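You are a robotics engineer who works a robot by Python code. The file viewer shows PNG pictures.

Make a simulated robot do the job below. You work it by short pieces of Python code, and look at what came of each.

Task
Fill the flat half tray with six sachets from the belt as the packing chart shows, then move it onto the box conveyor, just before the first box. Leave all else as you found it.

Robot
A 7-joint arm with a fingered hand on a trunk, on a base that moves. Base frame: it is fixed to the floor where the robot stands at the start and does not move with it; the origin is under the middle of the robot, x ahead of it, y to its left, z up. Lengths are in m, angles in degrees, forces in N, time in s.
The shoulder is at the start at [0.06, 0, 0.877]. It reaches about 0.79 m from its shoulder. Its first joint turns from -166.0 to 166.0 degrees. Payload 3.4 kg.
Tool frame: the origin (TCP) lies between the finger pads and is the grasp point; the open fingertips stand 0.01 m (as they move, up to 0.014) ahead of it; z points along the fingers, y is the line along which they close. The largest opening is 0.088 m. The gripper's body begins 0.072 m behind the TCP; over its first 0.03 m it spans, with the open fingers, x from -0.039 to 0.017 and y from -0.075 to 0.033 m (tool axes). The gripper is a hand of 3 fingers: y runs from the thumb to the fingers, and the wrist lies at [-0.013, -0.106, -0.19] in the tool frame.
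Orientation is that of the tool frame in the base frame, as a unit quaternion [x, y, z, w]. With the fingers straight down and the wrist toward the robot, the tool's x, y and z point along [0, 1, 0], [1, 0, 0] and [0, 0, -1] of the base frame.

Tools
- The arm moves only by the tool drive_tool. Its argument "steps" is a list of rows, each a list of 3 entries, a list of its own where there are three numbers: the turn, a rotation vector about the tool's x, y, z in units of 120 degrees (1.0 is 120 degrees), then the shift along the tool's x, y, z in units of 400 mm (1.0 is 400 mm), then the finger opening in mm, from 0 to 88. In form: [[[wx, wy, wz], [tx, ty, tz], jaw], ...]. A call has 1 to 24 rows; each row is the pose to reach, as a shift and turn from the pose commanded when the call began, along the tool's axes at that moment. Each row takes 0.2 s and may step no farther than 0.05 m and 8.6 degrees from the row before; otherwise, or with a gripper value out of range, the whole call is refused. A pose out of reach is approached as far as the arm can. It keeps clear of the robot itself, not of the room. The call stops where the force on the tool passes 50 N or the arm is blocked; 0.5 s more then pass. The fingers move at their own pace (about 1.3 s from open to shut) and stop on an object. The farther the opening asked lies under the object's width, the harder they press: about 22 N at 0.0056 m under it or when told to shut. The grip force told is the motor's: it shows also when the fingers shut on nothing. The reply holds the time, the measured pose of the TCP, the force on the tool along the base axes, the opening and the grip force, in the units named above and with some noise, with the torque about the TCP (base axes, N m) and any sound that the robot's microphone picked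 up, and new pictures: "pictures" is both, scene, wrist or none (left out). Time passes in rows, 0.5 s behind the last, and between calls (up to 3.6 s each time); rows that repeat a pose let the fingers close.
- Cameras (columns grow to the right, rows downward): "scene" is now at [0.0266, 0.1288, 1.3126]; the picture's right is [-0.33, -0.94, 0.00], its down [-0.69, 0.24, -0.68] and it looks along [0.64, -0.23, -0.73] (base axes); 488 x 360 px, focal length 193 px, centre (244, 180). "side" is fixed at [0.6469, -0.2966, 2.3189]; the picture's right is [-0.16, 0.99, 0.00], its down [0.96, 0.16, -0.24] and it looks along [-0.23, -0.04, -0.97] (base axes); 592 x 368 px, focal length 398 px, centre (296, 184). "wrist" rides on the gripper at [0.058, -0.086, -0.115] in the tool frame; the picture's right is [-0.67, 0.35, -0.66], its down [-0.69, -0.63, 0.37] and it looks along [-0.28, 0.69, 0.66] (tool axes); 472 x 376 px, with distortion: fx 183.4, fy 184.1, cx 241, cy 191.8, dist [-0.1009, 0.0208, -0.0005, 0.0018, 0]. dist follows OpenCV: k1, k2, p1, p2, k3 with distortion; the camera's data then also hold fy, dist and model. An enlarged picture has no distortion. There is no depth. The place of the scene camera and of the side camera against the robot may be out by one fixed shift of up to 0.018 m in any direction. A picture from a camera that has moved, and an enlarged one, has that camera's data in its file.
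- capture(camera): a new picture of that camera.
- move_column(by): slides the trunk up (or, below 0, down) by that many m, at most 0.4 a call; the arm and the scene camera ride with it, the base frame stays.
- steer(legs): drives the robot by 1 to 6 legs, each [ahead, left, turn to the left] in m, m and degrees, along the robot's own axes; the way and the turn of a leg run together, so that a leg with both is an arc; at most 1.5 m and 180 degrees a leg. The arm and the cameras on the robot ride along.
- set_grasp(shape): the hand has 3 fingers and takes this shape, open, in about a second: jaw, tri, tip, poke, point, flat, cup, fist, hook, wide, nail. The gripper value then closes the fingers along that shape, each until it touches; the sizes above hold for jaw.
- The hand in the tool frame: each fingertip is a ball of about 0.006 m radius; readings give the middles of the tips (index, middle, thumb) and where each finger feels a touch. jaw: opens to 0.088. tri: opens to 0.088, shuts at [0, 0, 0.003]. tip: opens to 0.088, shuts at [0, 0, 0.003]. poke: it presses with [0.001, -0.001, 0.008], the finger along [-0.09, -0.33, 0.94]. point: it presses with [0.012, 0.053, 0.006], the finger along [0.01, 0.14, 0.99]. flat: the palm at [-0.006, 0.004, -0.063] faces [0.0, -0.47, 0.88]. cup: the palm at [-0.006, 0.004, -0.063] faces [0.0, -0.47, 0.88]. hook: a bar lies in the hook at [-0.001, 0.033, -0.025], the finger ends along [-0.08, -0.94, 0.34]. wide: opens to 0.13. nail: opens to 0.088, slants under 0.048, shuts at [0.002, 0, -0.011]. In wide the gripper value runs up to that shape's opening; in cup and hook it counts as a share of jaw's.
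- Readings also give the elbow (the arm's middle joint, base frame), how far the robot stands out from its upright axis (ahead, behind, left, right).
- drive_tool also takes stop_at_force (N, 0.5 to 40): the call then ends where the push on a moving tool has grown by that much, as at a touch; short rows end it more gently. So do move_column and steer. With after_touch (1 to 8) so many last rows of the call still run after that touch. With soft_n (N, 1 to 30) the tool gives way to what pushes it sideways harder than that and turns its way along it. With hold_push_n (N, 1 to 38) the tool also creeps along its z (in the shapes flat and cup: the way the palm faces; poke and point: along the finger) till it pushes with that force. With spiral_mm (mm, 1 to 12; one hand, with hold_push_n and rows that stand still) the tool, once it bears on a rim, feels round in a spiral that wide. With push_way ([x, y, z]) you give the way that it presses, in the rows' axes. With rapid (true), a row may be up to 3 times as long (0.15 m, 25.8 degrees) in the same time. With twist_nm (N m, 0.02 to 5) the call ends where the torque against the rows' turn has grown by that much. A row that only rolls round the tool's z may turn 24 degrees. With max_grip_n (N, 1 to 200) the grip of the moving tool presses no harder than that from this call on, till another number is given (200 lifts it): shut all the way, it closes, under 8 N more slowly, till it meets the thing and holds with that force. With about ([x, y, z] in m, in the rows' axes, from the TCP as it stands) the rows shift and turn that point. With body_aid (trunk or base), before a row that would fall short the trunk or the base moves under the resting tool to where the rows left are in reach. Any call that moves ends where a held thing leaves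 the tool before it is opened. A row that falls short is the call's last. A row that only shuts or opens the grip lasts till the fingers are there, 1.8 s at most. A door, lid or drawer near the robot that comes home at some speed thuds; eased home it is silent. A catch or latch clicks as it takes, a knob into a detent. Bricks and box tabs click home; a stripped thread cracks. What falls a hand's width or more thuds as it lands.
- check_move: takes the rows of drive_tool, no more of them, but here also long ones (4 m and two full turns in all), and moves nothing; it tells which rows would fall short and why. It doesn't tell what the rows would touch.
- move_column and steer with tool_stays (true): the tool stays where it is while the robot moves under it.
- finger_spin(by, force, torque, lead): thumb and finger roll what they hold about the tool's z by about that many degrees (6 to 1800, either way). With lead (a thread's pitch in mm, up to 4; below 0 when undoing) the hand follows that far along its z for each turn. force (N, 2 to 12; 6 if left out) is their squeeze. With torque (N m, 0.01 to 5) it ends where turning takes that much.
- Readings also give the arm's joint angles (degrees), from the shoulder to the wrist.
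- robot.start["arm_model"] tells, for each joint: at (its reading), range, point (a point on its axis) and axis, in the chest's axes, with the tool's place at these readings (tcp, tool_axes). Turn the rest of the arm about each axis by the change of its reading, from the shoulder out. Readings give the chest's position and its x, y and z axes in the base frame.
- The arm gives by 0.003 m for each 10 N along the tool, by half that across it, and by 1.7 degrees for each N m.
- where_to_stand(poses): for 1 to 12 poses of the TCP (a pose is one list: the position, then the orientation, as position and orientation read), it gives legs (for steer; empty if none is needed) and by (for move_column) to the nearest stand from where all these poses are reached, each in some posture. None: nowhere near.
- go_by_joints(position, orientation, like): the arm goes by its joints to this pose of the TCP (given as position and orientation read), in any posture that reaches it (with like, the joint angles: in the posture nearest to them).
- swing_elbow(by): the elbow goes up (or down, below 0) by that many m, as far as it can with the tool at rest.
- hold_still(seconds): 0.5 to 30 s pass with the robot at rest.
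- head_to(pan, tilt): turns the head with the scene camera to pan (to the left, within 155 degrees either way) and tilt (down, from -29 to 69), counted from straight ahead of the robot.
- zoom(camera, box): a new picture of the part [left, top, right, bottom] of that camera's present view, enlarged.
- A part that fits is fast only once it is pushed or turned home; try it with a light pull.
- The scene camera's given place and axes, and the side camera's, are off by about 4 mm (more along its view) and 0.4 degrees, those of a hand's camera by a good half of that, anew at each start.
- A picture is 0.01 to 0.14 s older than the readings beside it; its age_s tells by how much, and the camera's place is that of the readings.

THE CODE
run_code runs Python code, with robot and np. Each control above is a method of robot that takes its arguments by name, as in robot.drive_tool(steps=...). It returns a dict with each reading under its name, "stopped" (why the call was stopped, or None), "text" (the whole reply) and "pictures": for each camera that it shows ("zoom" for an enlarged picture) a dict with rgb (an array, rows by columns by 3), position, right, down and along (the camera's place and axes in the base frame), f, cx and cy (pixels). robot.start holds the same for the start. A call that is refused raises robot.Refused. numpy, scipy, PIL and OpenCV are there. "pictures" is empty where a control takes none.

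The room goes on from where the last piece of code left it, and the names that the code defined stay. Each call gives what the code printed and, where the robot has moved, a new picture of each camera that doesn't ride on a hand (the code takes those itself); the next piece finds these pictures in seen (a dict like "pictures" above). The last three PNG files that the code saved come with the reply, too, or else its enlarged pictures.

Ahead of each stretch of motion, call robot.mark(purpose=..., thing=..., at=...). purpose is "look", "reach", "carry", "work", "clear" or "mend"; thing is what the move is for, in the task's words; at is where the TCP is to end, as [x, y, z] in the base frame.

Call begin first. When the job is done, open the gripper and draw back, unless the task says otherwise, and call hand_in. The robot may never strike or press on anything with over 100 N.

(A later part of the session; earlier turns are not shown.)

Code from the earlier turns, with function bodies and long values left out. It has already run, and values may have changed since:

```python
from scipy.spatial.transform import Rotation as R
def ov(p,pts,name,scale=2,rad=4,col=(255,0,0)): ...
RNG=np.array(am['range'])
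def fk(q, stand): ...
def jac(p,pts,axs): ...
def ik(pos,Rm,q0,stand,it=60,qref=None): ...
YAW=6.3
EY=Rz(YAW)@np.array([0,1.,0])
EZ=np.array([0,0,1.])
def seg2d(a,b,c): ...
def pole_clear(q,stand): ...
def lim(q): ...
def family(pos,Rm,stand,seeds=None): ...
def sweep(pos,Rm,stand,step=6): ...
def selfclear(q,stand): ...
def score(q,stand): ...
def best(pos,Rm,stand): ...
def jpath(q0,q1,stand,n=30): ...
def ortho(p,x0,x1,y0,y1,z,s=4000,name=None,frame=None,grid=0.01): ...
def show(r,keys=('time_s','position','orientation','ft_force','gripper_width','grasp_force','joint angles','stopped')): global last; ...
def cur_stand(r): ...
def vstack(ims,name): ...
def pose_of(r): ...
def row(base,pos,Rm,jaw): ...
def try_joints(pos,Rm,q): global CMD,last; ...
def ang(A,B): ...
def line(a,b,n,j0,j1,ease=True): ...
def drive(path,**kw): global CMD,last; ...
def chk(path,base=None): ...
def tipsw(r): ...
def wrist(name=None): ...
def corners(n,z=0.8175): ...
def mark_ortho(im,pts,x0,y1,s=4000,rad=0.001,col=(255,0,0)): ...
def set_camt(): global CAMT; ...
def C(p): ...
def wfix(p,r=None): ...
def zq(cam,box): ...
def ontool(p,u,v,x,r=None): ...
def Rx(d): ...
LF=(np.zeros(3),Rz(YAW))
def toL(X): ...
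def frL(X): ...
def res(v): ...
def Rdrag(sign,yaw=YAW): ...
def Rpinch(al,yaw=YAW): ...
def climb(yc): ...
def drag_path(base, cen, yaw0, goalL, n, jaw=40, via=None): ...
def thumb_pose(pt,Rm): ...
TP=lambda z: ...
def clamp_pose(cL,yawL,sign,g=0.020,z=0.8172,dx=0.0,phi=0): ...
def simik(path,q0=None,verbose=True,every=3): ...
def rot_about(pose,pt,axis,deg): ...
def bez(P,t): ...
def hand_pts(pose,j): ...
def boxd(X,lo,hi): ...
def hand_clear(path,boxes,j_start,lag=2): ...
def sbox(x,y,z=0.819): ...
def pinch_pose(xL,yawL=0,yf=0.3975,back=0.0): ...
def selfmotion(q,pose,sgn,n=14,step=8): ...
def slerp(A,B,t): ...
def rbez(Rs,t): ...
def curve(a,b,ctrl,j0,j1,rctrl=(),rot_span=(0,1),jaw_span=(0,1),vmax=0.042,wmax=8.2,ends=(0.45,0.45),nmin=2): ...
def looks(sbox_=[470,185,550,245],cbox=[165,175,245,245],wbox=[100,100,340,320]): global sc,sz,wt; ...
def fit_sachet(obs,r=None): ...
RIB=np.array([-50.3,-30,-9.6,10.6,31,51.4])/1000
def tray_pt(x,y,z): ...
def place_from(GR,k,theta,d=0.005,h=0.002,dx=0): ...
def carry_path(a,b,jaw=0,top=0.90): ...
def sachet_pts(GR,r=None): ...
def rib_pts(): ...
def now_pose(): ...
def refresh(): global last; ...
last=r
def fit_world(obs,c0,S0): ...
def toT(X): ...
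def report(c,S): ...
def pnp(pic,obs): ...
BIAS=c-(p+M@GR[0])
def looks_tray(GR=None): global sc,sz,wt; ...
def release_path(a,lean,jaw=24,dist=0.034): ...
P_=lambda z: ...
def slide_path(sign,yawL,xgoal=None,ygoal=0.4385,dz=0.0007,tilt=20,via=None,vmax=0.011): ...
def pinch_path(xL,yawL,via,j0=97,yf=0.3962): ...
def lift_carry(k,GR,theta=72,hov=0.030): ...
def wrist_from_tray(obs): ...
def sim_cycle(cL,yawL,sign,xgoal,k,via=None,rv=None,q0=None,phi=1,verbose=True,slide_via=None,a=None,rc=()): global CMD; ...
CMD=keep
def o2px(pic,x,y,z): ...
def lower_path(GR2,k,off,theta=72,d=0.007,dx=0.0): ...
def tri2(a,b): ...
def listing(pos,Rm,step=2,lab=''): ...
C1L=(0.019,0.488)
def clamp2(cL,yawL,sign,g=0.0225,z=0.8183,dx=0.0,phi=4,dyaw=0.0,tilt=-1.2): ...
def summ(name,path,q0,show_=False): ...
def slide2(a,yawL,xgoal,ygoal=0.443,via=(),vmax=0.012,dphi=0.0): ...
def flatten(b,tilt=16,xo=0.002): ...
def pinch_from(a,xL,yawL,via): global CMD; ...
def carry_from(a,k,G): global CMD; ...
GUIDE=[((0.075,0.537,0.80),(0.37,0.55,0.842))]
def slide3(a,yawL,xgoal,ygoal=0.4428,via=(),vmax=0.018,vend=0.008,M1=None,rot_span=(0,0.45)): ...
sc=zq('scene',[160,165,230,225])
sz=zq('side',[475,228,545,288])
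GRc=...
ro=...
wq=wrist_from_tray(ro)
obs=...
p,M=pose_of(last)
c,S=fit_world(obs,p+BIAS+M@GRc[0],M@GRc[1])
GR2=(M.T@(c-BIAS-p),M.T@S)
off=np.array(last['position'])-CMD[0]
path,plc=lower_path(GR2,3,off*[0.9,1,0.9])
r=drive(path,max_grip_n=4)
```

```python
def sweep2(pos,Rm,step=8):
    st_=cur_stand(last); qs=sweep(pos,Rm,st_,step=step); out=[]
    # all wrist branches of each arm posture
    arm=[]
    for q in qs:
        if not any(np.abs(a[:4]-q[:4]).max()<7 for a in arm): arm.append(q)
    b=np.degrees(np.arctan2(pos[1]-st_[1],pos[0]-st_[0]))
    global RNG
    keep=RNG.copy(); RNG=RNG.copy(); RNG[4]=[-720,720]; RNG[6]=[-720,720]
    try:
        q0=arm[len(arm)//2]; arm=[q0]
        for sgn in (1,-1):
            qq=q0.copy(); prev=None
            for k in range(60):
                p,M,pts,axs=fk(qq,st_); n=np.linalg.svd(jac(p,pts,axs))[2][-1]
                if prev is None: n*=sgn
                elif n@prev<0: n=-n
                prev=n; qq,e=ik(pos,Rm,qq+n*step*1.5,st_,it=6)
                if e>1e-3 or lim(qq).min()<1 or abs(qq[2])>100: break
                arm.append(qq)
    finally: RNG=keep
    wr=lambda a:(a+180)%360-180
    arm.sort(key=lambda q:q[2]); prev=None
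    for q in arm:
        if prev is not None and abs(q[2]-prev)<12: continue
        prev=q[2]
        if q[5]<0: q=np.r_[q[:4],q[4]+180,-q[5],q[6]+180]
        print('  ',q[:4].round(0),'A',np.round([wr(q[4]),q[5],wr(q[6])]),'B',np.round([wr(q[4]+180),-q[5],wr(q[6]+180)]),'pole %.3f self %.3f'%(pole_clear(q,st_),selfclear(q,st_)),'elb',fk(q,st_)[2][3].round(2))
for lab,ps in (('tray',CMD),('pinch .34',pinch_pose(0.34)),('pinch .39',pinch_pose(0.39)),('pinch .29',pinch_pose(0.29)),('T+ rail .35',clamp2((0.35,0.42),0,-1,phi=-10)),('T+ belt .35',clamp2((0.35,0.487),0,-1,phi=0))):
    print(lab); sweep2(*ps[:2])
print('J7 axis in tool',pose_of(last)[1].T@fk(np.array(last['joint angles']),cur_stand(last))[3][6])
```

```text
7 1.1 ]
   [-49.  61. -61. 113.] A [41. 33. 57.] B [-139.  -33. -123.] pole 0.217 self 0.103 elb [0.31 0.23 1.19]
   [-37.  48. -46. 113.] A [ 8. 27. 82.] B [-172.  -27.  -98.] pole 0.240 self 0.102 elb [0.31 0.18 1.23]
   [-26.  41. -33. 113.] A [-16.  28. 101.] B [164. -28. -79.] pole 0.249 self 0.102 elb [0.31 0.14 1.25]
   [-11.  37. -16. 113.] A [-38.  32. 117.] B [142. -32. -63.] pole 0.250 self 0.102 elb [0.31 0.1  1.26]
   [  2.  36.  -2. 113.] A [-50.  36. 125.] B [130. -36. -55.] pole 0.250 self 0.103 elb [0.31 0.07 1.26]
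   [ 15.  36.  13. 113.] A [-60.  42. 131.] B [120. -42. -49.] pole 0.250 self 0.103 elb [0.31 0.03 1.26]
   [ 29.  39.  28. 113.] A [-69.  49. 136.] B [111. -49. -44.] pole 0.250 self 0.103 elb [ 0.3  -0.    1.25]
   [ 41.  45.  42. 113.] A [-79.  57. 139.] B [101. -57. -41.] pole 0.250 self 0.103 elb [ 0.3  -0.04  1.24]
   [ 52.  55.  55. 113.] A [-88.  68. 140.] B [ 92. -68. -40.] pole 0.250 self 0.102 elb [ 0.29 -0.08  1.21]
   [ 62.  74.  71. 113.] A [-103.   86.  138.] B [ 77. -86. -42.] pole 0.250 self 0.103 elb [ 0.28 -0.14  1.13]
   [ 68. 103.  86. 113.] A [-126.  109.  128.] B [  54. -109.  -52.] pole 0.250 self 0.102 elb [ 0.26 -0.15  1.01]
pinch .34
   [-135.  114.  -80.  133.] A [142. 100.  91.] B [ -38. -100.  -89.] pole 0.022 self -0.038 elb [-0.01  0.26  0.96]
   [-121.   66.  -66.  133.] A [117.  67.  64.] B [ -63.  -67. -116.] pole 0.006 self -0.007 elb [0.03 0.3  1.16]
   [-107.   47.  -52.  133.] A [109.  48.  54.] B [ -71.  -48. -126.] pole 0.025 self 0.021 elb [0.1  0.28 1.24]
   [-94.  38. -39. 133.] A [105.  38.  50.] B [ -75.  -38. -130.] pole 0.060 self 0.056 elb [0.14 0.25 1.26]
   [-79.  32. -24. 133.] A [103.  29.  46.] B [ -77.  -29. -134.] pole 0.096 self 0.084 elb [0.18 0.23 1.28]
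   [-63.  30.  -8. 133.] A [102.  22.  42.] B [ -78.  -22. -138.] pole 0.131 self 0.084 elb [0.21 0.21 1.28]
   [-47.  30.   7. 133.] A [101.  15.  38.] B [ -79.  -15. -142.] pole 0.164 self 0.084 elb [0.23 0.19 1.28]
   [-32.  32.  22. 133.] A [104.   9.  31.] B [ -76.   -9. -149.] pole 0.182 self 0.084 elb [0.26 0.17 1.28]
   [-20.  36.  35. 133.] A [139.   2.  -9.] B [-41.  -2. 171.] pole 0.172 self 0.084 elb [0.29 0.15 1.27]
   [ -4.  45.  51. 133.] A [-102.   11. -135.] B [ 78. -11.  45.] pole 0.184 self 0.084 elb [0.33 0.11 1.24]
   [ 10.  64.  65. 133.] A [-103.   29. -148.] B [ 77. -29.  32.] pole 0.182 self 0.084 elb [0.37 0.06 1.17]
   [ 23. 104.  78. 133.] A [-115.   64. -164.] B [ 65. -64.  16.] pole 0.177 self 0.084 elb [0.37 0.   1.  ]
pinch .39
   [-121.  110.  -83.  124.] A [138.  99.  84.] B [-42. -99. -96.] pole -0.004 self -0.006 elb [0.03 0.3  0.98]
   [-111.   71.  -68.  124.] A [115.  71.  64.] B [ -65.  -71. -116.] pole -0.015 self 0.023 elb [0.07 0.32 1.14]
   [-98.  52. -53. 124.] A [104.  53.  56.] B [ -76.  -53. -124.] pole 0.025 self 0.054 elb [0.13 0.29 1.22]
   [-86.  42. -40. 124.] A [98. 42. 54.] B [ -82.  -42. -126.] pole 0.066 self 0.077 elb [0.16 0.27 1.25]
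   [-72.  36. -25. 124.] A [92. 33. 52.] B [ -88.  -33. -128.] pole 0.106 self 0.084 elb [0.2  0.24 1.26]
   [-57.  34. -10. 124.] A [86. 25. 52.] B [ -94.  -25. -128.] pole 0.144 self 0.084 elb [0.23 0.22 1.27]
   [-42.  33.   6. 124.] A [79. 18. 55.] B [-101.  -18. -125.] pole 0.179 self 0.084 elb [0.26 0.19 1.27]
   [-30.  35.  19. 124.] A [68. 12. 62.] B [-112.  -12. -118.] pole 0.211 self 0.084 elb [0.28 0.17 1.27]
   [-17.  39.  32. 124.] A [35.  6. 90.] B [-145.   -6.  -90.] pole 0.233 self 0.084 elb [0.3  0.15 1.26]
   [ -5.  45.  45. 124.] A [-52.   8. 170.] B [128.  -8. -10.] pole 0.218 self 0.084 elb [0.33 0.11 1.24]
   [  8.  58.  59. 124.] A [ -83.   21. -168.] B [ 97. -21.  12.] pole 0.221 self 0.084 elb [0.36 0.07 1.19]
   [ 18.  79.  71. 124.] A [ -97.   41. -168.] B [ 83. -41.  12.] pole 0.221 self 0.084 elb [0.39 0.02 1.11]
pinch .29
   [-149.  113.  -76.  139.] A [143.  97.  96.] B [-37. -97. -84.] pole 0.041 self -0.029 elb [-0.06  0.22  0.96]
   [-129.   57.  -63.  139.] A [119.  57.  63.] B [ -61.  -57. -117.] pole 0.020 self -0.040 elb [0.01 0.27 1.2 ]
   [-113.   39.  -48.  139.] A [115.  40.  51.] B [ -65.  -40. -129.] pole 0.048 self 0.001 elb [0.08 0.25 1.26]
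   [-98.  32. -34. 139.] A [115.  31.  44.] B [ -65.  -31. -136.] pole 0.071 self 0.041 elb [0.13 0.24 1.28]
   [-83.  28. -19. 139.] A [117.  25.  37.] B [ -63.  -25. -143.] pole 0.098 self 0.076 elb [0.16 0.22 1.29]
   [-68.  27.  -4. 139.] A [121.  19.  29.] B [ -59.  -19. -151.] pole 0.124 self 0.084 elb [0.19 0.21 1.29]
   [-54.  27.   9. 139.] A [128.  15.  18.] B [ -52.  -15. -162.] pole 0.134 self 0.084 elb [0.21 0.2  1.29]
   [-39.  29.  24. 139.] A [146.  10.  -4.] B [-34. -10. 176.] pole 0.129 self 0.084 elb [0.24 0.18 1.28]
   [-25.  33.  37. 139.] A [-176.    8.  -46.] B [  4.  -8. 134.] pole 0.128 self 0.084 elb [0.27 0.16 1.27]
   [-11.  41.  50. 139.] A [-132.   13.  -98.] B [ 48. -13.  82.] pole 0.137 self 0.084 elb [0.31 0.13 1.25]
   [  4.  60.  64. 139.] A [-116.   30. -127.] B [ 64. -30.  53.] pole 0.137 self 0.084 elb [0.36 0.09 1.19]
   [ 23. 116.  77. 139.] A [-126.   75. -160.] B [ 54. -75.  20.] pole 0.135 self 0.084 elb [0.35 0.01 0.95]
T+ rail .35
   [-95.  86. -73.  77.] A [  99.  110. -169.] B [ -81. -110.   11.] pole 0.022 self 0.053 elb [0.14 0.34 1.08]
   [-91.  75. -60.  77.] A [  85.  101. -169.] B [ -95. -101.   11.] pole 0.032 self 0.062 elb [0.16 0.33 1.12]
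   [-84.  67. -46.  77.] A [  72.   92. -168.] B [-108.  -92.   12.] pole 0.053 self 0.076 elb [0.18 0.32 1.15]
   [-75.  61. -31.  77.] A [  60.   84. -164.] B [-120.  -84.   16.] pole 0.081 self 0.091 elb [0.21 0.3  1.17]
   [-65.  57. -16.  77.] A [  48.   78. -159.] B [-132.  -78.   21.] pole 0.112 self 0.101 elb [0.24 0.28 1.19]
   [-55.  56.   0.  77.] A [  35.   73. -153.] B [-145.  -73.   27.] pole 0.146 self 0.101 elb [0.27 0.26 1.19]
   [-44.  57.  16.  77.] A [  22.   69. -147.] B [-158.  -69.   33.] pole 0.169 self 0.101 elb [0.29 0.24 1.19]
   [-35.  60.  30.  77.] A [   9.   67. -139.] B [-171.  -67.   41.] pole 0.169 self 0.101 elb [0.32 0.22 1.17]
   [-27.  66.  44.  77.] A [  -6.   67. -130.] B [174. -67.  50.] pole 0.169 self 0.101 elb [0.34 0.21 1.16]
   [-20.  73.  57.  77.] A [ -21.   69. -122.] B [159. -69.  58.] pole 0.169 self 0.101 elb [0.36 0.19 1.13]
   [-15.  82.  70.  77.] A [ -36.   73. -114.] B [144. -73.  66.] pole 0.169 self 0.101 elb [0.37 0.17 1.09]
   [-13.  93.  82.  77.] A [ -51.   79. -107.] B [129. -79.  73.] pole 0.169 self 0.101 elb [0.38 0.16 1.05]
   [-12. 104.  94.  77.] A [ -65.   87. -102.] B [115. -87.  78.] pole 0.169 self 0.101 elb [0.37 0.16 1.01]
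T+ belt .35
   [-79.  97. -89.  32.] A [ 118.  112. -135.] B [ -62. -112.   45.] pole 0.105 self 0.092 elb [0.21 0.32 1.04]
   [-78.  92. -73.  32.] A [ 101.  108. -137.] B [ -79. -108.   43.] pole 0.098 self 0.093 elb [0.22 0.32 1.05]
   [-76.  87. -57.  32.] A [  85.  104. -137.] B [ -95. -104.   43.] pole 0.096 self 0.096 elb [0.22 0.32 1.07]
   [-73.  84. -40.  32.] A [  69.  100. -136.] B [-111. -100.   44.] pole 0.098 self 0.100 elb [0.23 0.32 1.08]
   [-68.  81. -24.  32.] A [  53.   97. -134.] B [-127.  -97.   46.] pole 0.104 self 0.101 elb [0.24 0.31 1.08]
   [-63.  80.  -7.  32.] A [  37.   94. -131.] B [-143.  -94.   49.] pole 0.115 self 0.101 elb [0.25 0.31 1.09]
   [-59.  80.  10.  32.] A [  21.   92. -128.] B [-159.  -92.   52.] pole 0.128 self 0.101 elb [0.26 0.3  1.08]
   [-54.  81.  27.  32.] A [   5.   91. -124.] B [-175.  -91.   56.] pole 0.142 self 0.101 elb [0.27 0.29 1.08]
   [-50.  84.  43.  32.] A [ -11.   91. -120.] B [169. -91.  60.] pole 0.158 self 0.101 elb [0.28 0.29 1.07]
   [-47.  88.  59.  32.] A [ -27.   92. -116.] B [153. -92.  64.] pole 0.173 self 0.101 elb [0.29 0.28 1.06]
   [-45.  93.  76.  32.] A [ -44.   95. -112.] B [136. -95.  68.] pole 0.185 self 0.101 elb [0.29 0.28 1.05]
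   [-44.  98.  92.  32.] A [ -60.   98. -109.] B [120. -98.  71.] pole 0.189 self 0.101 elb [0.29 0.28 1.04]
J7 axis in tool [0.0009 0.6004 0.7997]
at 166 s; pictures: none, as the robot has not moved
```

```python
from scipy.interpolate import CubicSpline
st_=cur_stand(last)
rp=release_path((CMD[0]-EZ*0.001,CMD[1]),66,24)
qa=simik(rp,verbose=False)[-1]
B1L=(0.1335,0.4872)
posB,RmB=clamp2(B1L,-2.6,-1,g=0.021,phi=-3,tilt=-1.3,z=0.8192); hovB=(np.r_[posB[:2],0.840],RmB)
def ikq(pos,Rm,q0): 
    q,e=ik(pos,Rm,q0,st_,it=80); assert e<1e-3,e; return q
qb=ikq(*hovB,[-41,79,68,83,145,-57,102]); print(qa.round(0),qb.round(0))
qa1=ikq(rp[-1][0]+[0,0.0,0.10],rp[-1][1],qa)
qb1=ikq(hovB[0]+[0.07,0,0.13],RmB,qb)
print(qa1.round(0),qb1.round(0))
def jbez(Q,n=300): return np.array([bez(Q,t) for t in np.linspace(0,1,n)])
def rows_from_q(qs,j0,j1,vmax=0.05,wmax=13,qmax=16,ends=(0.5,0.25),jaw_span=(0.05,0.5)):
    Ps=[fk(q,st_)[:2] for q in qs]
    cost=np.array([max(np.linalg.norm(a[0]-b[0])/vmax,ang(a[1],b[1])/wmax,np.abs(q1-q0).max()/qmax) for a,b,q0,q1 in zip(Ps[:-1],Ps[1:],qs[:-1],qs[1:])])+1e-9
    s_=np.r_[0,np.cumsum(cost)]; tot=s_[-1]
    for n in range(5,200):
        w=np.ones(n); w[0]=ends[0]; w[-1]=ends[1]; w[1]=(1+ends[0])/2+0.05; w[-2]=(1+ends[1])/2; w[-3]=0.9
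        if w.sum()>=tot: break
    out=[];qo=[]
    for x in np.cumsum(w)/w.sum()*tot:
        u=np.interp(x,s_,np.arange(len(qs))); i=min(int(u),len(qs)-2); q=qs[i]+(qs[i+1]-qs[i])*(u-i); p,M=fk(q,st_)[:2]
        out.append((p,M,j0+(j1-j0)*np.clip((x/tot-jaw_span[0])/(jaw_span[1]-jaw_span[0]),0,1))); qo.append(q)
    return out,np.array(qo)
qm=np.array([12,38,62,125,35,0,118.])
Q=[qa,qa1,qm+[10,0,0,0,-20,5,0],qm-[10,0,0,0,-20,5,0],qb1,qb]
pth,qo=rows_from_q(jbez(Q),24,99)
qs=summ('switch',pth,qa)
for w,q,q2 in zip(pth,qo,qs):
    cam=w[0]+w[1]@[0.058,-0.086,-0.115]
    print(toL(w[0]).round(2),'cam',toL(cam).round(2),'minz %.3f'%min(X[2] for X,_ in hand_pts(w,w[2])),q.round(0),q2.round(0),'%.2f'%pole_clear(q2,st_))
```

```text
[ 54.  48.  56. 114. -82.  66. 135.] [-38.  77.  70.  87. 144. -57.  98.]
[ 63.  35.  69. 112. -67.  71. 122.] [-30.  67.  81.  80. 152. -75.  96.]
switch 25 end [-124.   67.  -60.   89.   91.   91.  172.] lim 0 err 0.1858 pole -0.061 self -0.016 dq 52
[ 0.52 -0.08  0.86] cam [ 0.58 -0.02  0.99] minz 0.853 [ 55.  45.  59. 113. -77.  66. 132.] [ 55.  46.  60. 113. -78.  66. 132.] 0.25
[ 0.52 -0.05  0.87] cam [0.58 0.   1.  ] minz 0.860 [ 54.  43.  61. 114. -69.  63. 129.] [ 56.  46.  64. 114. -72.  66. 130.] 0.25
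[0.52 0.   0.87] cam [0.58 0.03 1.01] minz 0.860 [ 52.  42.  62. 115. -61.  59. 127.] [ 56.  48.  68. 115. -68.  64. 130.] 0.25
[0.52 0.05 0.88] cam [0.58 0.06 1.02] minz 0.859 [ 50.  41.  62. 115. -54.  54. 126.] [ 55.  50.  71. 115. -64.  62. 131.] 0.25
[0.52 0.1  0.88] cam [0.58 0.09 1.03] minz 0.859 [ 47.  40.  63. 116. -46.  50. 125.] [ 54.  53.  74. 116. -60.  59. 133.] 0.25
[0.52 0.14 0.89] cam [0.57 0.12 1.03] minz 0.862 [ 44.  40.  63. 116. -38.  45. 123.] [ 52.  56.  76. 116. -58.  56. 136.] 0.25
[0.52 0.19 0.9 ] cam [0.57 0.15 1.04] minz 0.865 [ 41.  40.  64. 117. -30.  41. 122.] [ 50.  58.  78. 117. -56.  52. 139.] 0.25
[0.52 0.24 0.91] cam [0.57 0.18 1.04] minz 0.871 [ 38.  40.  64. 117. -22.  36. 121.] [ 47.  60.  80. 117. -54.  47. 144.] 0.25
[0.52 0.28 0.93] cam [0.56 0.2  1.05] minz 0.879 [ 34.  40.  64. 117. -13.  30. 120.] [ 43.  62.  81. 117. -53.  41. 149.] 0.25
[0.52 0.33 0.94] cam [0.56 0.23 1.06] minz 0.891 [ 30.  40.  64. 117.  -3.  24. 119.] [ 39.  63.  81. 117. -52.  34. 157.] 0.25
[0.52 0.37 0.96] cam [0.55 0.25 1.06] minz 0.904 [ 25.  41.  65. 117.   8.  17. 118.] [ 33.  61.  80. 117. -52.  24. 167.] 0.25
[0.52 0.41 0.98] cam [0.54 0.28 1.06] minz 0.919 [ 19.  42.  65. 116.  22.   9. 117.] [ 24.  51.  73. 116. -39.  10. 172.] 0.25
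[0.52 0.45 1.  ] cam [0.53 0.31 1.06] minz 0.931 [ 13.  44.  66. 114.  38.  -1. 115.] [ 12.  43.  65. 114. -19.  -1. 172.] 0.25
[0.51 0.48 1.  ] cam [0.51 0.33 1.05] minz 0.935 [  6.  46.  67. 112.  53. -10. 113.] [ -1.  37.  56. 112.   2.  -5. 172.] 0.25
[0.5  0.5  0.98] cam [0.48 0.35 1.04] minz 0.927 [ -0.  49.  68. 109.  68. -19. 111.] [-18.  32.  43. 109.  23.  -5. 172.] 0.23
[0.48 0.51 0.96] cam [0.45 0.37 1.03] minz 0.911 [ -6.  52.  69. 106.  83. -28. 109.] [-47.  27.  15. 106.  47.   4. 172.] 0.16
[0.44 0.52 0.94] cam [0.41 0.39 1.02] minz 0.894 [-12.  55.  70. 102.  96. -35. 107.] [-94.  34. -37. 102.  70.  25. 172.] 0.07
[0.39 0.52 0.92] cam [0.38 0.4  1.01] minz 0.881 [-16.  58.  71.  99. 106. -42. 105.] [-114.   49.  -62.   99.   81.   47.  172.] 0.02
[0.35 0.53 0.9 ] cam [0.35 0.41 1.01] minz 0.871 [-21.  61.  72.  96. 116. -47. 104.] [-120.   59.  -70.   96.   85.   62.  172.] -0.01
[0.3  0.52 0.89] cam [0.32 0.42 1.01] minz 0.867 [-24.  64.  73.  93. 124. -51. 102.] [-122.   63.  -73.   94.   87.   74.  172.] -0.03
[0.25 0.52 0.88] cam [0.3  0.43 1.  ] minz 0.866 [-28.  67.  73.  91. 132. -55. 101.] [-123.   65.  -72.   91.   88.   83.  172.] -0.04
[0.21 0.52 0.88] cam [0.27 0.44 0.99] minz 0.866 [-32.  70.  73.  88. 139. -58.  99.] [-124.   66.  -70.   89.   89.   90.  172.] -0.05
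[0.17 0.51 0.87] cam [0.24 0.44 0.98] minz 0.861 [-35.  74.  72.  87. 143. -59.  98.] [-124.   67.  -66.   88.   90.   93.  172.] -0.05
[0.14 0.51 0.85] cam [0.23 0.44 0.96] minz 0.846 [-38.  76.  71.  87. 144. -58.  98.] [-124.   67.  -62.   88.   91.   92.  172.] -0.06
[0.13 0.51 0.84] cam [0.22 0.44 0.95] minz 0.837 [-38.  77.  70.  87. 144. -57.  98.] [-124.   67.  -60.   89.   91.   91.  172.] -0.06
at 166 s; pictures: none, as the robot has not moved
```

```python
def jeval(q0,q1,j=99,pr=False):
    dev,zmin,pc,sc_,tr_=jpath(q0,q1,st_); hz=[];cx=[]
    for t in np.linspace(0,1,21):
        q=q0+(q1-q0)*t; p,M=fk(q,st_)[:2]; hp=hand_pts((p,M),j); hz.append(min(X[2]-r_ for X,r_ in hp)); cam=p+M@[0.058,-0.086,-0.115]; cx.append(max([toL(X)[0] for X,_ in hp]+[toL(cam)[0]]))
        if pr: print('  ',toL(p).round(3),'minz %.3f'%hz[-1],'cam',toL(cam).round(2),q.round(0))
    print('dev',dev,'zmin',zmin,'pole',pc,'self',sc_,'hand minz %.3f'%min(hz),'max xL %.2f'%max(cx))
for zs in (0,0.05):
  q0=ikq(rp[-1][0]+[0,0,zs],rp[-1][1],qa)
  for xe,ye,ze in ((0.134,0.508,0.88),(0.2,0.50,0.90),(0.26,0.50,0.91),(0.32,0.49,0.92),(0.38,0.47,0.92)):
    q1=ikq(frL([xe,ye,ze]),RmB,qb); print(zs,(xe,ye,ze),q1.round(0),end=' '); jeval(q0,q1,24)
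q1=ikq(frL([0.26,0.50,0.91]),RmB,qb); jeval(qa,q1,24,True)
```

```text
0 (0.134, 0.508, 0.88) [-37.  73.  74.  88. 146. -60. 100.] dev 0.368 zmin 0.829 pole 0.079 self 0.127 hand minz 0.811 max xL 0.60
0 (0.2, 0.5, 0.9) [-31.  73.  76.  84. 148. -68.  94.] dev 0.364 zmin 0.831 pole 0.087 self 0.129 hand minz 0.814 max xL 0.62
0 (0.26, 0.5, 0.91) [-29.  74.  76.  74. 148. -77.  87.] dev 0.369 zmin 0.832 pole 0.122 self 0.13 hand minz 0.816 max xL 0.67
0 (0.32, 0.49, 0.92) [-28.  75.  75.  64. 148. -85.  81.] dev 0.373 zmin 0.834 pole 0.163 self 0.131 hand minz 0.817 max xL 0.72
0 (0.38, 0.47, 0.92) [-28.  77.  74.  53. 147. -94.  73.] dev 0.379 zmin 0.835 pole 0.208 self 0.132 hand minz 0.818 max xL 0.77
0.05 (0.134, 0.508, 0.88) [-37.  73.  74.  88. 146. -60. 100.] dev 0.38 zmin 0.87 pole 0.079 self 0.148 hand minz 0.856 max xL 0.60
0.05 (0.2, 0.5, 0.9) [-31.  73.  76.  84. 148. -68.  94.] dev 0.375 zmin 0.879 pole 0.087 self 0.16 hand minz 0.862 max xL 0.62
0.05 (0.26, 0.5, 0.91) [-29.  74.  76.  74. 148. -77.  87.] dev 0.379 zmin 0.882 pole 0.122 self 0.163 hand minz 0.865 max xL 0.67
0.05 (0.32, 0.49, 0.92) [-28.  75.  75.  64. 148. -85.  81.] dev 0.384 zmin 0.884 pole 0.163 self 0.166 hand minz 0.867 max xL 0.72
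0.05 (0.38, 0.47, 0.92) [-28.  77.  74.  53. 147. -94.  73.] dev 0.39 zmin 0.885 pole 0.208 self 0.167 hand minz 0.868 max xL 0.77
   [ 0.516 -0.095  0.841] minz 0.829 cam [ 0.57 -0.03  0.97] [ 54.  48.  56. 114. -82.  66. 135.]
   [ 0.533 -0.019  0.832] minz 0.816 cam [0.59 0.01 0.97] [ 49.  49.  57. 112. -71.  59. 132.]
   [0.549 0.057 0.836] minz 0.816 cam [0.6  0.06 0.98] [ 45.  51.  58. 110. -59.  52. 130.]
   [0.565 0.131 0.851] minz 0.827 cam [0.61 0.1  1.  ] [ 41.  52.  59. 108. -48.  44. 127.]
   [0.58  0.199 0.875] minz 0.842 cam [0.62 0.13 1.01] [ 37.  53.  60. 106. -36.  37. 125.]
   [0.595 0.258 0.905] minz 0.864 cam [0.63 0.17 1.02] [ 33.  55.  61. 104. -25.  30. 123.]
   [0.61  0.308 0.936] minz 0.890 cam [0.63 0.19 1.04] [ 29.  56.  62. 102. -13.  23. 120.]
   [0.625 0.349 0.966] minz 0.916 cam [0.64 0.22 1.05] [ 25.  57.  63. 100.  -1.  16. 118.]
   [0.64  0.38  0.991] minz 0.938 cam [0.64 0.24 1.05] [ 20.  59.  64.  98.  10.   9. 116.]
   [0.653 0.404 1.008] minz 0.954 cam [0.64 0.26 1.05] [ 16.  60.  65.  96.  22.   2. 113.]
   [0.662 0.422 1.015] minz 0.962 cam [0.63 0.27 1.05] [ 12.  61.  66.  94.  33.  -6. 111.]
   [0.665 0.436 1.012] minz 0.961 cam [0.62 0.29 1.04] [  8.  62.  67.  92.  45. -13. 109.]
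   [0.66  0.449 0.999] minz 0.951 cam [0.6  0.31 1.04] [  4.  64.  68.  90.  56. -20. 106.]
   [0.645 0.461 0.978] minz 0.935 cam [0.58 0.33 1.02] [ -0.  65.  69.  88.  68. -27. 104.]
   [0.617 0.473 0.953] minz 0.916 cam [0.55 0.35 1.01] [ -4.  66.  70.  86.  79. -34. 102.]
   [0.578 0.485 0.927] minz 0.898 cam [0.52 0.36 1.01] [ -9.  68.  71.  84.  91. -41.  99.]
   [0.527 0.495 0.905] minz 0.882 cam [0.49 0.38 1.  ] [-13.  69.  72.  82. 102. -48.  97.]
   [0.466 0.503 0.89 ] minz 0.870 cam [0.45 0.4  1.  ] [-17.  70.  73.  80. 114. -55.  94.]
   [0.398 0.507 0.885] minz 0.867 cam [0.42 0.41 1.  ] [-21.  71.  74.  78. 125. -63.  92.]
   [0.328 0.506 0.891] minz 0.878 cam [0.38 0.42 1.01] [-25.  73.  75.  76. 137. -70.  90.]
   [0.26 0.5  0.91] minz 0.901 cam [0.35 0.43 1.02] [-29.  74.  76.  74. 148. -77.  87.]
dev 0.369 zmin 0.832 pole 0.122 self 0.13 hand minz 0.816 max xL 0.67
at 166 s; pictures: none, as the robot has not moved
```

```python
qm=np.array([12,34,62,127,35,0,118.])
qa1=ikq(rp[-1][0]+[0,0.0,0.14],rp[-1][1],qa); qb1=ikq(hovB[0]+[0.05,0,0.17],RmB,qb)
Q=[qa,qa1,qm+[10,0,0,0,-20,5,0],qm-[10,0,0,0,-20,5,0],qb1,qb]
pth,qo=rows_from_q(jbez(Q),24,99,wmax=8.0,vmax=0.046,qmax=20)
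qs=simik(pth,q0=qa,verbose=False)
print(len(pth))
for i,(w,q,q2) in enumerate(zip(pth,qo,qs)): print(i,toL(w[0]).round(2),'minz %.3f'%min(X[2] for X,_ in hand_pts(w,w[2])),q.round(0),q2.round(0) if i<14 else '')
for i in (4,6,8,10):
    for j in (20,22,24,26):
        if j<len(pth): print(i,j,end=' '); jeval(qs[i],qo[j],70)
```

```text
32
0 [ 0.52 -0.09  0.86] minz 0.856 [ 55.  45.  59. 113. -78.  66. 132.] [ 55.  46.  59. 113. -78.  67. 132.]
1 [ 0.52 -0.06  0.88] minz 0.872 [ 55.  42.  62. 113. -70.  65. 128.] [ 57.  45.  64. 113. -72.  67. 129.]
2 [ 0.53 -0.02  0.89] minz 0.877 [ 54.  40.  63. 114. -62.  61. 126.] [ 58.  45.  69. 114. -67.  66. 128.]
3 [0.53 0.03 0.89] minz 0.878 [ 52.  39.  64. 114. -55.  57. 124.] [ 57.  47.  72. 114. -63.  64. 129.]
4 [0.53 0.07 0.9 ] minz 0.879 [ 50.  38.  65. 115. -48.  53. 123.] [ 56.  49.  75. 115. -60.  62. 130.]
5 [0.53 0.11 0.9 ] minz 0.880 [ 47.  37.  65. 115. -41.  49. 122.] [ 54.  51.  77. 115. -57.  59. 132.]
6 [0.53 0.16 0.91] minz 0.884 [ 45.  37.  65. 116. -33.  45. 121.] [ 52.  54.  79. 116. -55.  56. 135.]
7 [0.52 0.2  0.92] minz 0.887 [ 42.  36.  66. 117. -26.  40. 120.] [ 50.  56.  81. 117. -53.  52. 139.]
8 [0.52 0.24 0.93] minz 0.893 [ 39.  36.  66. 117. -18.  36. 119.] [ 47.  58.  82. 117. -52.  47. 143.]
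9 [0.52 0.29 0.94] minz 0.901 [ 35.  36.  66. 117. -10.  30. 119.] [ 44.  59.  83. 117. -51.  41. 149.]
10 [0.52 0.33 0.96] minz 0.911 [ 31.  37.  66. 117.  -1.  25. 118.] [ 40.  59.  83. 117. -50.  34. 155.]
11 [0.52 0.36 0.98] minz 0.922 [ 27.  37.  66. 117.   8.  19. 117.] [ 35.  58.  82. 117. -50.  26. 163.]
12 [0.51 0.4  0.99] minz 0.932 [ 23.  38.  66. 117.  17.  13. 117.] [ 30.  54.  79. 117. -48.  18. 172.]
13 [0.51 0.42 1.  ] minz 0.941 [ 19.  39.  67. 116.  26.   7. 116.] [ 23.  46.  74. 116. -35.   8. 172.]
14 [0.51 0.45 1.01] minz 0.947 [ 14.  40.  67. 115.  36.   1. 115.] 
15 [0.51 0.47 1.02] minz 0.951 [ 10.  41.  68. 114.  45.  -5. 114.] 
16 [0.51 0.48 1.02] minz 0.953 [  6.  42.  68. 113.  55. -11. 113.] 
17 [0.5  0.5  1.01] minz 0.951 [  2.  44.  69. 111.  64. -16. 112.] 
18 [0.49 0.51 1.  ] minz 0.944 [ -2.  46.  70. 109.  73. -22. 111.] 
19 [0.47 0.51 0.99] minz 0.935 [ -6.  48.  70. 107.  82. -27. 110.] 
20 [0.45 0.52 0.97] minz 0.924 [ -9.  50.  71. 104.  90. -32. 109.] 
21 [0.43 0.52 0.96] minz 0.914 [-13.  52.  72. 102.  98. -37. 108.] 
22 [0.4  0.53 0.94] minz 0.905 [-16.  54.  72. 100. 105. -41. 107.] 
23 [0.37 0.53 0.93] minz 0.896 [-19.  57.  73.  98. 112. -45. 106.] 
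24 [0.33 0.53 0.92] minz 0.890 [-22.  59.  73.  95. 119. -49. 105.] 
25 [0.3  0.53 0.91] minz 0.886 [-25.  61.  74.  93. 125. -52. 104.] 
26 [0.26 0.53 0.9 ] minz 0.883 [-28.  64.  74.  91. 130. -55. 103.] 
27 [0.23 0.52 0.9 ] minz 0.882 [-30.  67.  74.  89. 136. -58. 101.] 
28 [0.19 0.52 0.89] minz 0.879 [-33.  70.  74.  87. 141. -60. 100.] 
29 [0.16 0.51 0.87] minz 0.866 [-36.  74.  73.  86. 144. -60.  99.] 
30 [0.14 0.51 0.85] minz 0.847 [-38.  76.  71.  87. 145. -58.  98.] 
31 [0.13 0.51 0.84] minz 0.837 [-38.  77.  70.  87. 144. -57.  98.] 
4 20 dev 0.108 zmin 0.896 pole 0.183 self 0.18 hand minz 0.864 max xL 0.58
4 22 dev 0.172 zmin 0.896 pole 0.161 self 0.174 hand minz 0.864 max xL 0.58
4 24 dev 0.233 zmin 0.896 pole 0.147 self 0.168 hand minz 0.864 max xL 0.58
4 26 dev 0.285 zmin 0.896 pole 0.134 self 0.162 hand minz 0.864 max xL 0.59
6 20 dev 0.101 zmin 0.91 pole 0.183 self 0.18 hand minz 0.868 max xL 0.57
6 22 dev 0.163 zmin 0.91 pole 0.161 self 0.174 hand minz 0.868 max xL 0.57
6 24 dev 0.219 zmin 0.91 pole 0.147 self 0.168 hand minz 0.868 max xL 0.57
6 26 dev 0.264 zmin 0.905 pole 0.134 self 0.162 hand minz 0.868 max xL 0.57
8 20 dev 0.094 zmin 0.931 pole 0.183 self 0.18 hand minz 0.881 max xL 0.57
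8 22 dev 0.151 zmin 0.931 pole 0.161 self 0.174 hand minz 0.881 max xL 0.57
8 24 dev 0.2 zmin 0.921 pole 0.147 self 0.168 hand minz 0.881 max xL 0.57
8 26 dev 0.235 zmin 0.905 pole 0.134 self 0.162 hand minz 0.881 max xL 0.57
10 20 dev 0.087 zmin 0.961 pole 0.183 self 0.18 hand minz 0.903 max xL 0.55
10 22 dev 0.136 zmin 0.945 pole 0.161 self 0.174 hand minz 0.903 max xL 0.55
10 24 dev 0.172 zmin 0.921 pole 0.147 self 0.168 hand minz 0.890 max xL 0.55
10 26 dev 0.194 zmin 0.905 pole 0.134 self 0.162 hand minz 0.882 max xL 0.55
at 166 s; pictures: none, as the robot has not moved
```

```python
first=pth[:4]; P2=pth[21]; q2_=qo[21]
jeval(qs[3],q2_,24)
trB=curve(P2[:2],hovB,[frL([0.30,0.53,0.925]),hovB[0]+[0.01,0,0.075]],24,99,jaw_span=(0,0.6),vmax=0.044,wmax=8,rot_span=(0,0.85),ends=(0.5,0.25))
qq=summ('to B1',trB,q2_,True)
print(hand_clear(trB,GUIDE,24))
def cycleB(pos,Rm,yawL,q,k,xg=0.33):
    q=summ('down',[(pos,Rm,80)],q)[-1]
    sl=slide3((pos,Rm),yawL,xg,via=[(xg-0.05,0.507),(xg,0.507),(xg,0.497)]); fl=flatten(sl[-1]); q=summ('slide',sl+fl,q)[-1]
    pp=pinch_from(fl[-1],xg,0,[Rpinch(60,YAW-35)]); q=summ('pinch',pp,q)[-1]; print(hand_clear(pp,[sbox(xg,0.42)],99))
    lc,plc_=carry_from(pp[-1],k,GRc); q=summ('carry',lc+[(*plc_,0)],q)[-1]
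    return plc_,q
plc_,q=cycleB(posB,RmB,-2.6,qq[-1],4)
rp_=release_path(plc_,66,24); q=simik(rp_,q0=q,verbose=False)[-1]
posC,RmC=clamp2(C1L,-2,-1,g=0.021,phi=-2,tilt=-1.3,z=0.8192); hovC=(np.r_[posC[:2],0.840],RmC); a=rp_[-1][:2]
trC=curve(a,hovC,[a[0]+[0,0,0.11],np.array([0.55,0.50,0.95]),frL([0.25,0.53,0.93]),hovC[0]+[0.03,0.005,0.08]],24,99,jaw_span=(0.05,0.5),vmax=0.046,ends=(0.6,0.25),rot_span=(0,0.7))
qq=summ('to C1',trC,q,True)
plc_,q=cycleB(posC,RmC,-2,qq[-1],5)
```

```text
dev 0.143 zmin 0.892 pole 0.171 self 0.177 hand minz 0.874 max xL 0.59
to B1 11 end [-37.  83.  76.  87. 136. -60. 103.] lim 27 err 0.0000 pole 0.079 self 0.123 dq 6
    [0.407 0.526 0.954] [-14.  52.  73. 103. 100. -39. 108.] pole 0.159
    [0.374 0.526 0.946] [-16.  54.  74. 103. 105. -42. 108.] pole 0.142
    [0.334 0.525 0.938] [-18.  56.  76. 102. 111. -47. 107.] pole 0.126
    [0.297 0.523 0.93 ] [-21.  59.  78. 100. 117. -51. 106.] pole 0.117
    [0.264 0.52  0.922] [-24.  62.  79.  98. 122. -54. 106.] pole 0.112
    [0.232 0.518 0.914] [-26.  66.  80.  96. 126. -57. 105.] pole 0.105
    [0.203 0.515 0.904] [-29.  70.  80.  93. 130. -60. 105.] pole 0.092
    [0.176 0.512 0.891] [-32.  74.  80.  90. 134. -62. 104.] pole 0.085
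    [0.151 0.509 0.873] [-35.  80.  79.  87. 137. -63. 103.] pole 0.081
    [0.137 0.508 0.85 ] [-36.  82.  77.  87. 136. -61. 103.] pole 0.079
    [0.134 0.508 0.84 ] [-37.  83.  76.  87. 136. -60. 103.] pole 0.079
[85 75 66 59 53 48 43 37 26 12 11]
down 1 end [-37.  85.  74.  86. 135. -58. 101.] lim 29 err 0.0000 pole 0.079 self 0.102 dq 2
slide 26 end [ -5.  87.  80.  91. 135. -69.  70.] lim 27 err 0.0000 pole 0.079 self 0.102 dq 5
pinch 21 end [ 16.  78.  71. 134.  71. -43.  29.] lim 6 err 0.0000 pole 0.146 self 0.085 dq 7
[16 17 18 19 20 21 20 20 20 20 21 22 21 19 14  9  6  8 10 -6 -6]
carry 19 end [ 55.  66.  65. 113.  87. -81. -38.] lim 9 err 0.0000 pole 0.173 self 0.088 dq 9
to C1 22 end [-53.  72.  66.  90. 149. -46. 107.] lim 7 err 0.0000 pole 0.015 self 0.115 dq 9
    [ 0.513 -0.065  0.866] [ 58.  60.  72. 111.  95. -86. -39.] pole 0.250
    [ 0.516 -0.033  0.887] [ 52.  59.  74. 108. 101. -92. -33.] pole 0.250
    [0.517 0.011 0.902] [ 45.  60.  75. 105. 107. -98. -24.] pole 0.250
    [0.514 0.055 0.912] [  38.   60.   76.  101.  113. -102.  -15.] pole 0.250
    [0.509 0.1   0.92 ] [  30.   61.   76.   97.  118. -105.   -6.] pole 0.250
    [0.5   0.144 0.925] [  22.   62.   75.   93.  123. -107.    3.] pole 0.250
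    [0.488 0.188 0.929] [  15.   63.   75.   89.  128. -108.   12.] pole 0.250
    [0.472 0.231 0.932] [   8.   64.   75.   85.  132. -108.   21.] pole 0.250
    [0.453 0.272 0.934] [   2.   65.   74.   82.  136. -107.   31.] pole 0.250
    [0.43  0.312 0.934] [  -4.   67.   74.   79.  140. -105.   39.] pole 0.250
    [0.402 0.349 0.934] [  -9.   67.   74.   77.  144. -102.   48.] pole 0.226
    [0.372 0.382 0.933] [-14.  68.  74.  77. 147. -98.  57.] pole 0.187
    [0.338 0.413 0.93 ] [-18.  68.  74.  78. 149. -93.  65.] pole 0.151
    [0.3   0.439 0.927] [-21.  68.  74.  79. 151. -86.  73.] pole 0.119
    [0.261 0.462 0.923] [-25.  68.  74.  82. 153. -80.  81.] pole 0.093
    [0.219 0.48  0.918] [-28.  68.  74.  85. 153. -72.  88.] pole 0.077
    [0.176 0.494 0.911] [-32.  68.  73.  87. 154. -66.  94.] pole 0.072
    [0.132 0.503 0.903] [-38.  68.  72.  88. 153. -61.  98.] pole 0.075
    [0.089 0.509 0.89 ] [-43.  68.  71.  89. 152. -56. 102.] pole 0.060
    [0.047 0.51  0.871] [-49.  69.  69.  90. 151. -51. 106.] pole 0.030
    [0.025 0.509 0.85 ] [-52.  71.  67.  90. 149. -47. 107.] pole 0.017
    [0.02  0.509 0.84 ] [-53.  72.  66.  90. 149. -46. 107.] pole 0.015
down 1 end [-54.  74.  64.  89. 148. -44. 106.] lim 16 err 0.0000 pole 0.015 self 0.102 dq 2
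slide 32 end [ -8.  76.  71.  90. 149. -64.  63.] lim 15 err 0.0000 pole 0.017 self 0.102 dq 6
pinch 21 end [  9.  62.  65. 134.  75. -28.  37.] lim 6 err 0.0000 pole 0.146 self 0.085 dq 9
[16 17 18 19 20 21 20 20 20 20 21 22 21 19 14  9  6  8 10 -6 -6]
carry 19 end [ 47.  57.  58. 113.  95. -73. -35.] lim 9 err 0.0000 pole 0.175 self 0.088 dq 11
at 166 s; pictures: none, as the robot has not moved
```

```python
robot.mark(purpose='clear',thing='cocoa sachet 4',at=first[-1][0].tolist())
up=[(w[0],w[1],24) for w in first]
r=drive(rp+up)
sz=zq('side',[335,225,435,287]); ov(C(sz),rib_pts(),'b.png')
sc=zq('scene',[290,165,365,225]); ov(C(sc),rib_pts(),'a.png')
jeval(np.array(r['joint angles']),q2_,24)
```

```text
{'time_s': 168.2, 'position': [0.5216, 0.0828, 0.8893], 'orientation': [0.969, 0.059, 0.011, -0.239], 'ft_force': [-0.6, 0.4, -0.6], 'gripper_width': 0.0215, 'grasp_force': 0.0, 'joint angles': [56.8, 48.3, 72.2, 113.6, -64.2, 65.0, 129.2], 'stopped': None}
dev 0.142 zmin 0.89 pole 0.171 self 0.177 hand minz 0.872 max xL 0.59
at 168 s; pictures: scene, side, b.png, a.png
```

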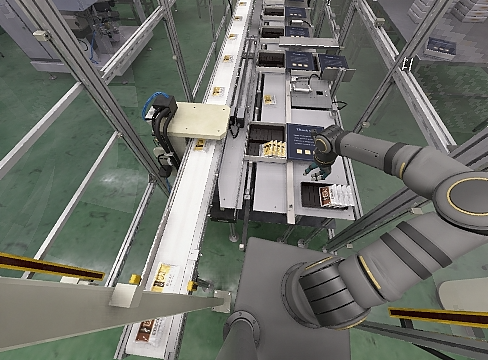

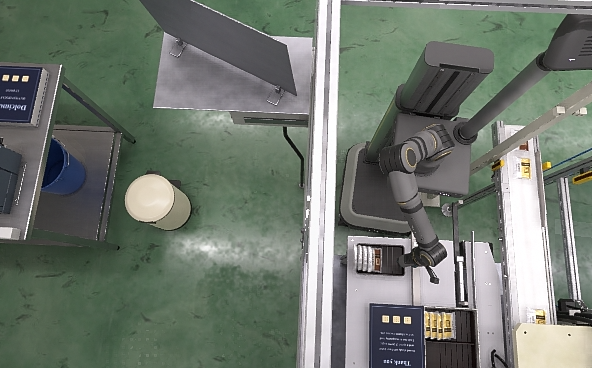

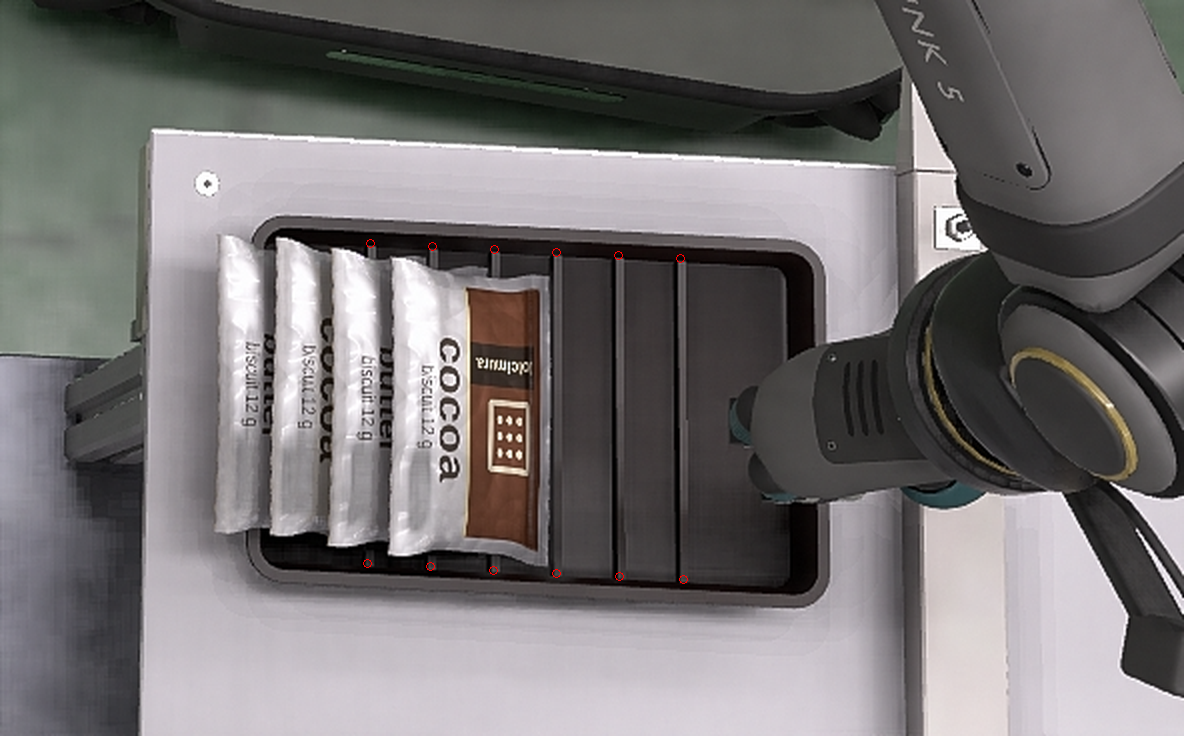

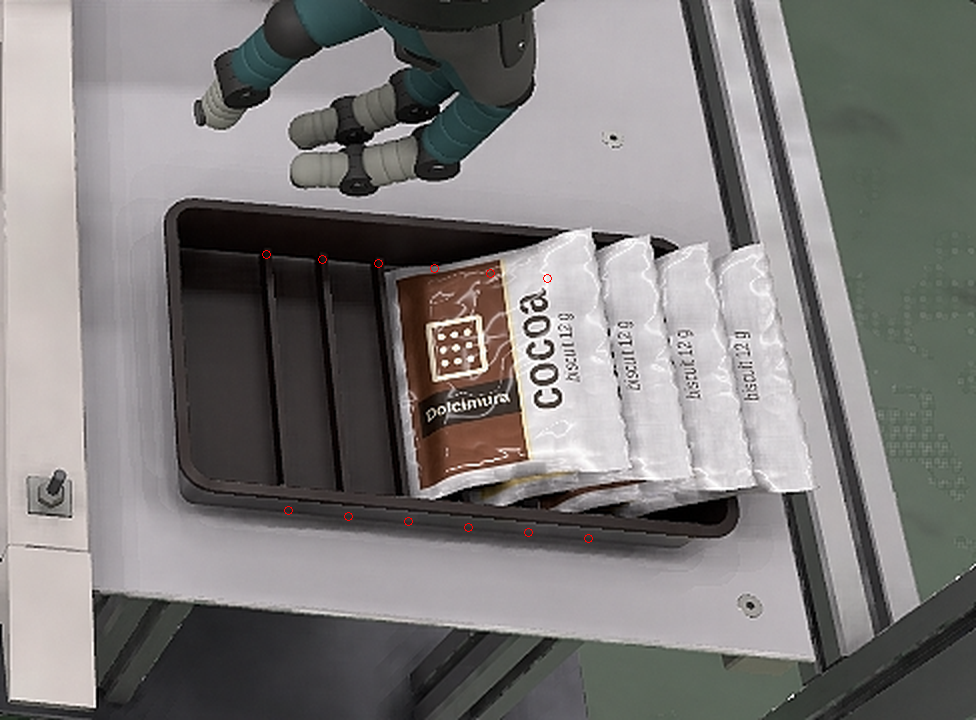

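```python
e3=zq('side',[495,120,565,200]); ortho(e3,-0.06,0.20,0.39,0.57,0.819,s=5000,frame=LF,grid=0.005,name='b.png')
e4=zq('scene',[120,255,190,358]); ortho(e4,-0.06,0.20,0.39,0.57,0.8165,s=5000,frame=LF,grid=0.005,name='a.png')
robot.mark(purpose='reach',thing='butter sachet 5 on the belt',at=posB.tolist())
r=try_joints(P2[0],P2[1],q2_)
if r: print(r['text'][:300], np.round(np.array(r['position'])-P2[0],4), ang(pose_of(r)[1],P2[1]))
```

```text
{'time_s': 172.4, 'position': [0.3663, 0.5686, 0.959], 'orientation': [-0.599, 0.606, -0.068, 0.519], 'ft_force': [0.2, 1.0, -0.1], 'gripper_width': 0.0215, 'grasp_force': 0.1, 'joint angles': [-12.9, 50.9, 71.0, 102.2, 99.1, -35.8, 107.5], 'stopped': None}
time_s: 172.4
position: [0.3663, 0.5686, 0.959]
orientation: [-0.599, 0.606, -0.068, 0.519]
ft_force: [0.2, 1.0, -0.1]
ft_torque: [-0.03, -0.04, 0.01]
gripper_width: 0.0215
grasp_force: 0.1
shape: wide
fingertips: [[0.0044, 0.0182, 0.0031], [-0.0089, 0.018, 0.0042], [-0.0003, -0.0188, 0.0033]]
joint [-0.0004 -0.0001  0.0003] 0.2390071316355005
at 172 s; pictures: scene, side, b.png, a.png
```

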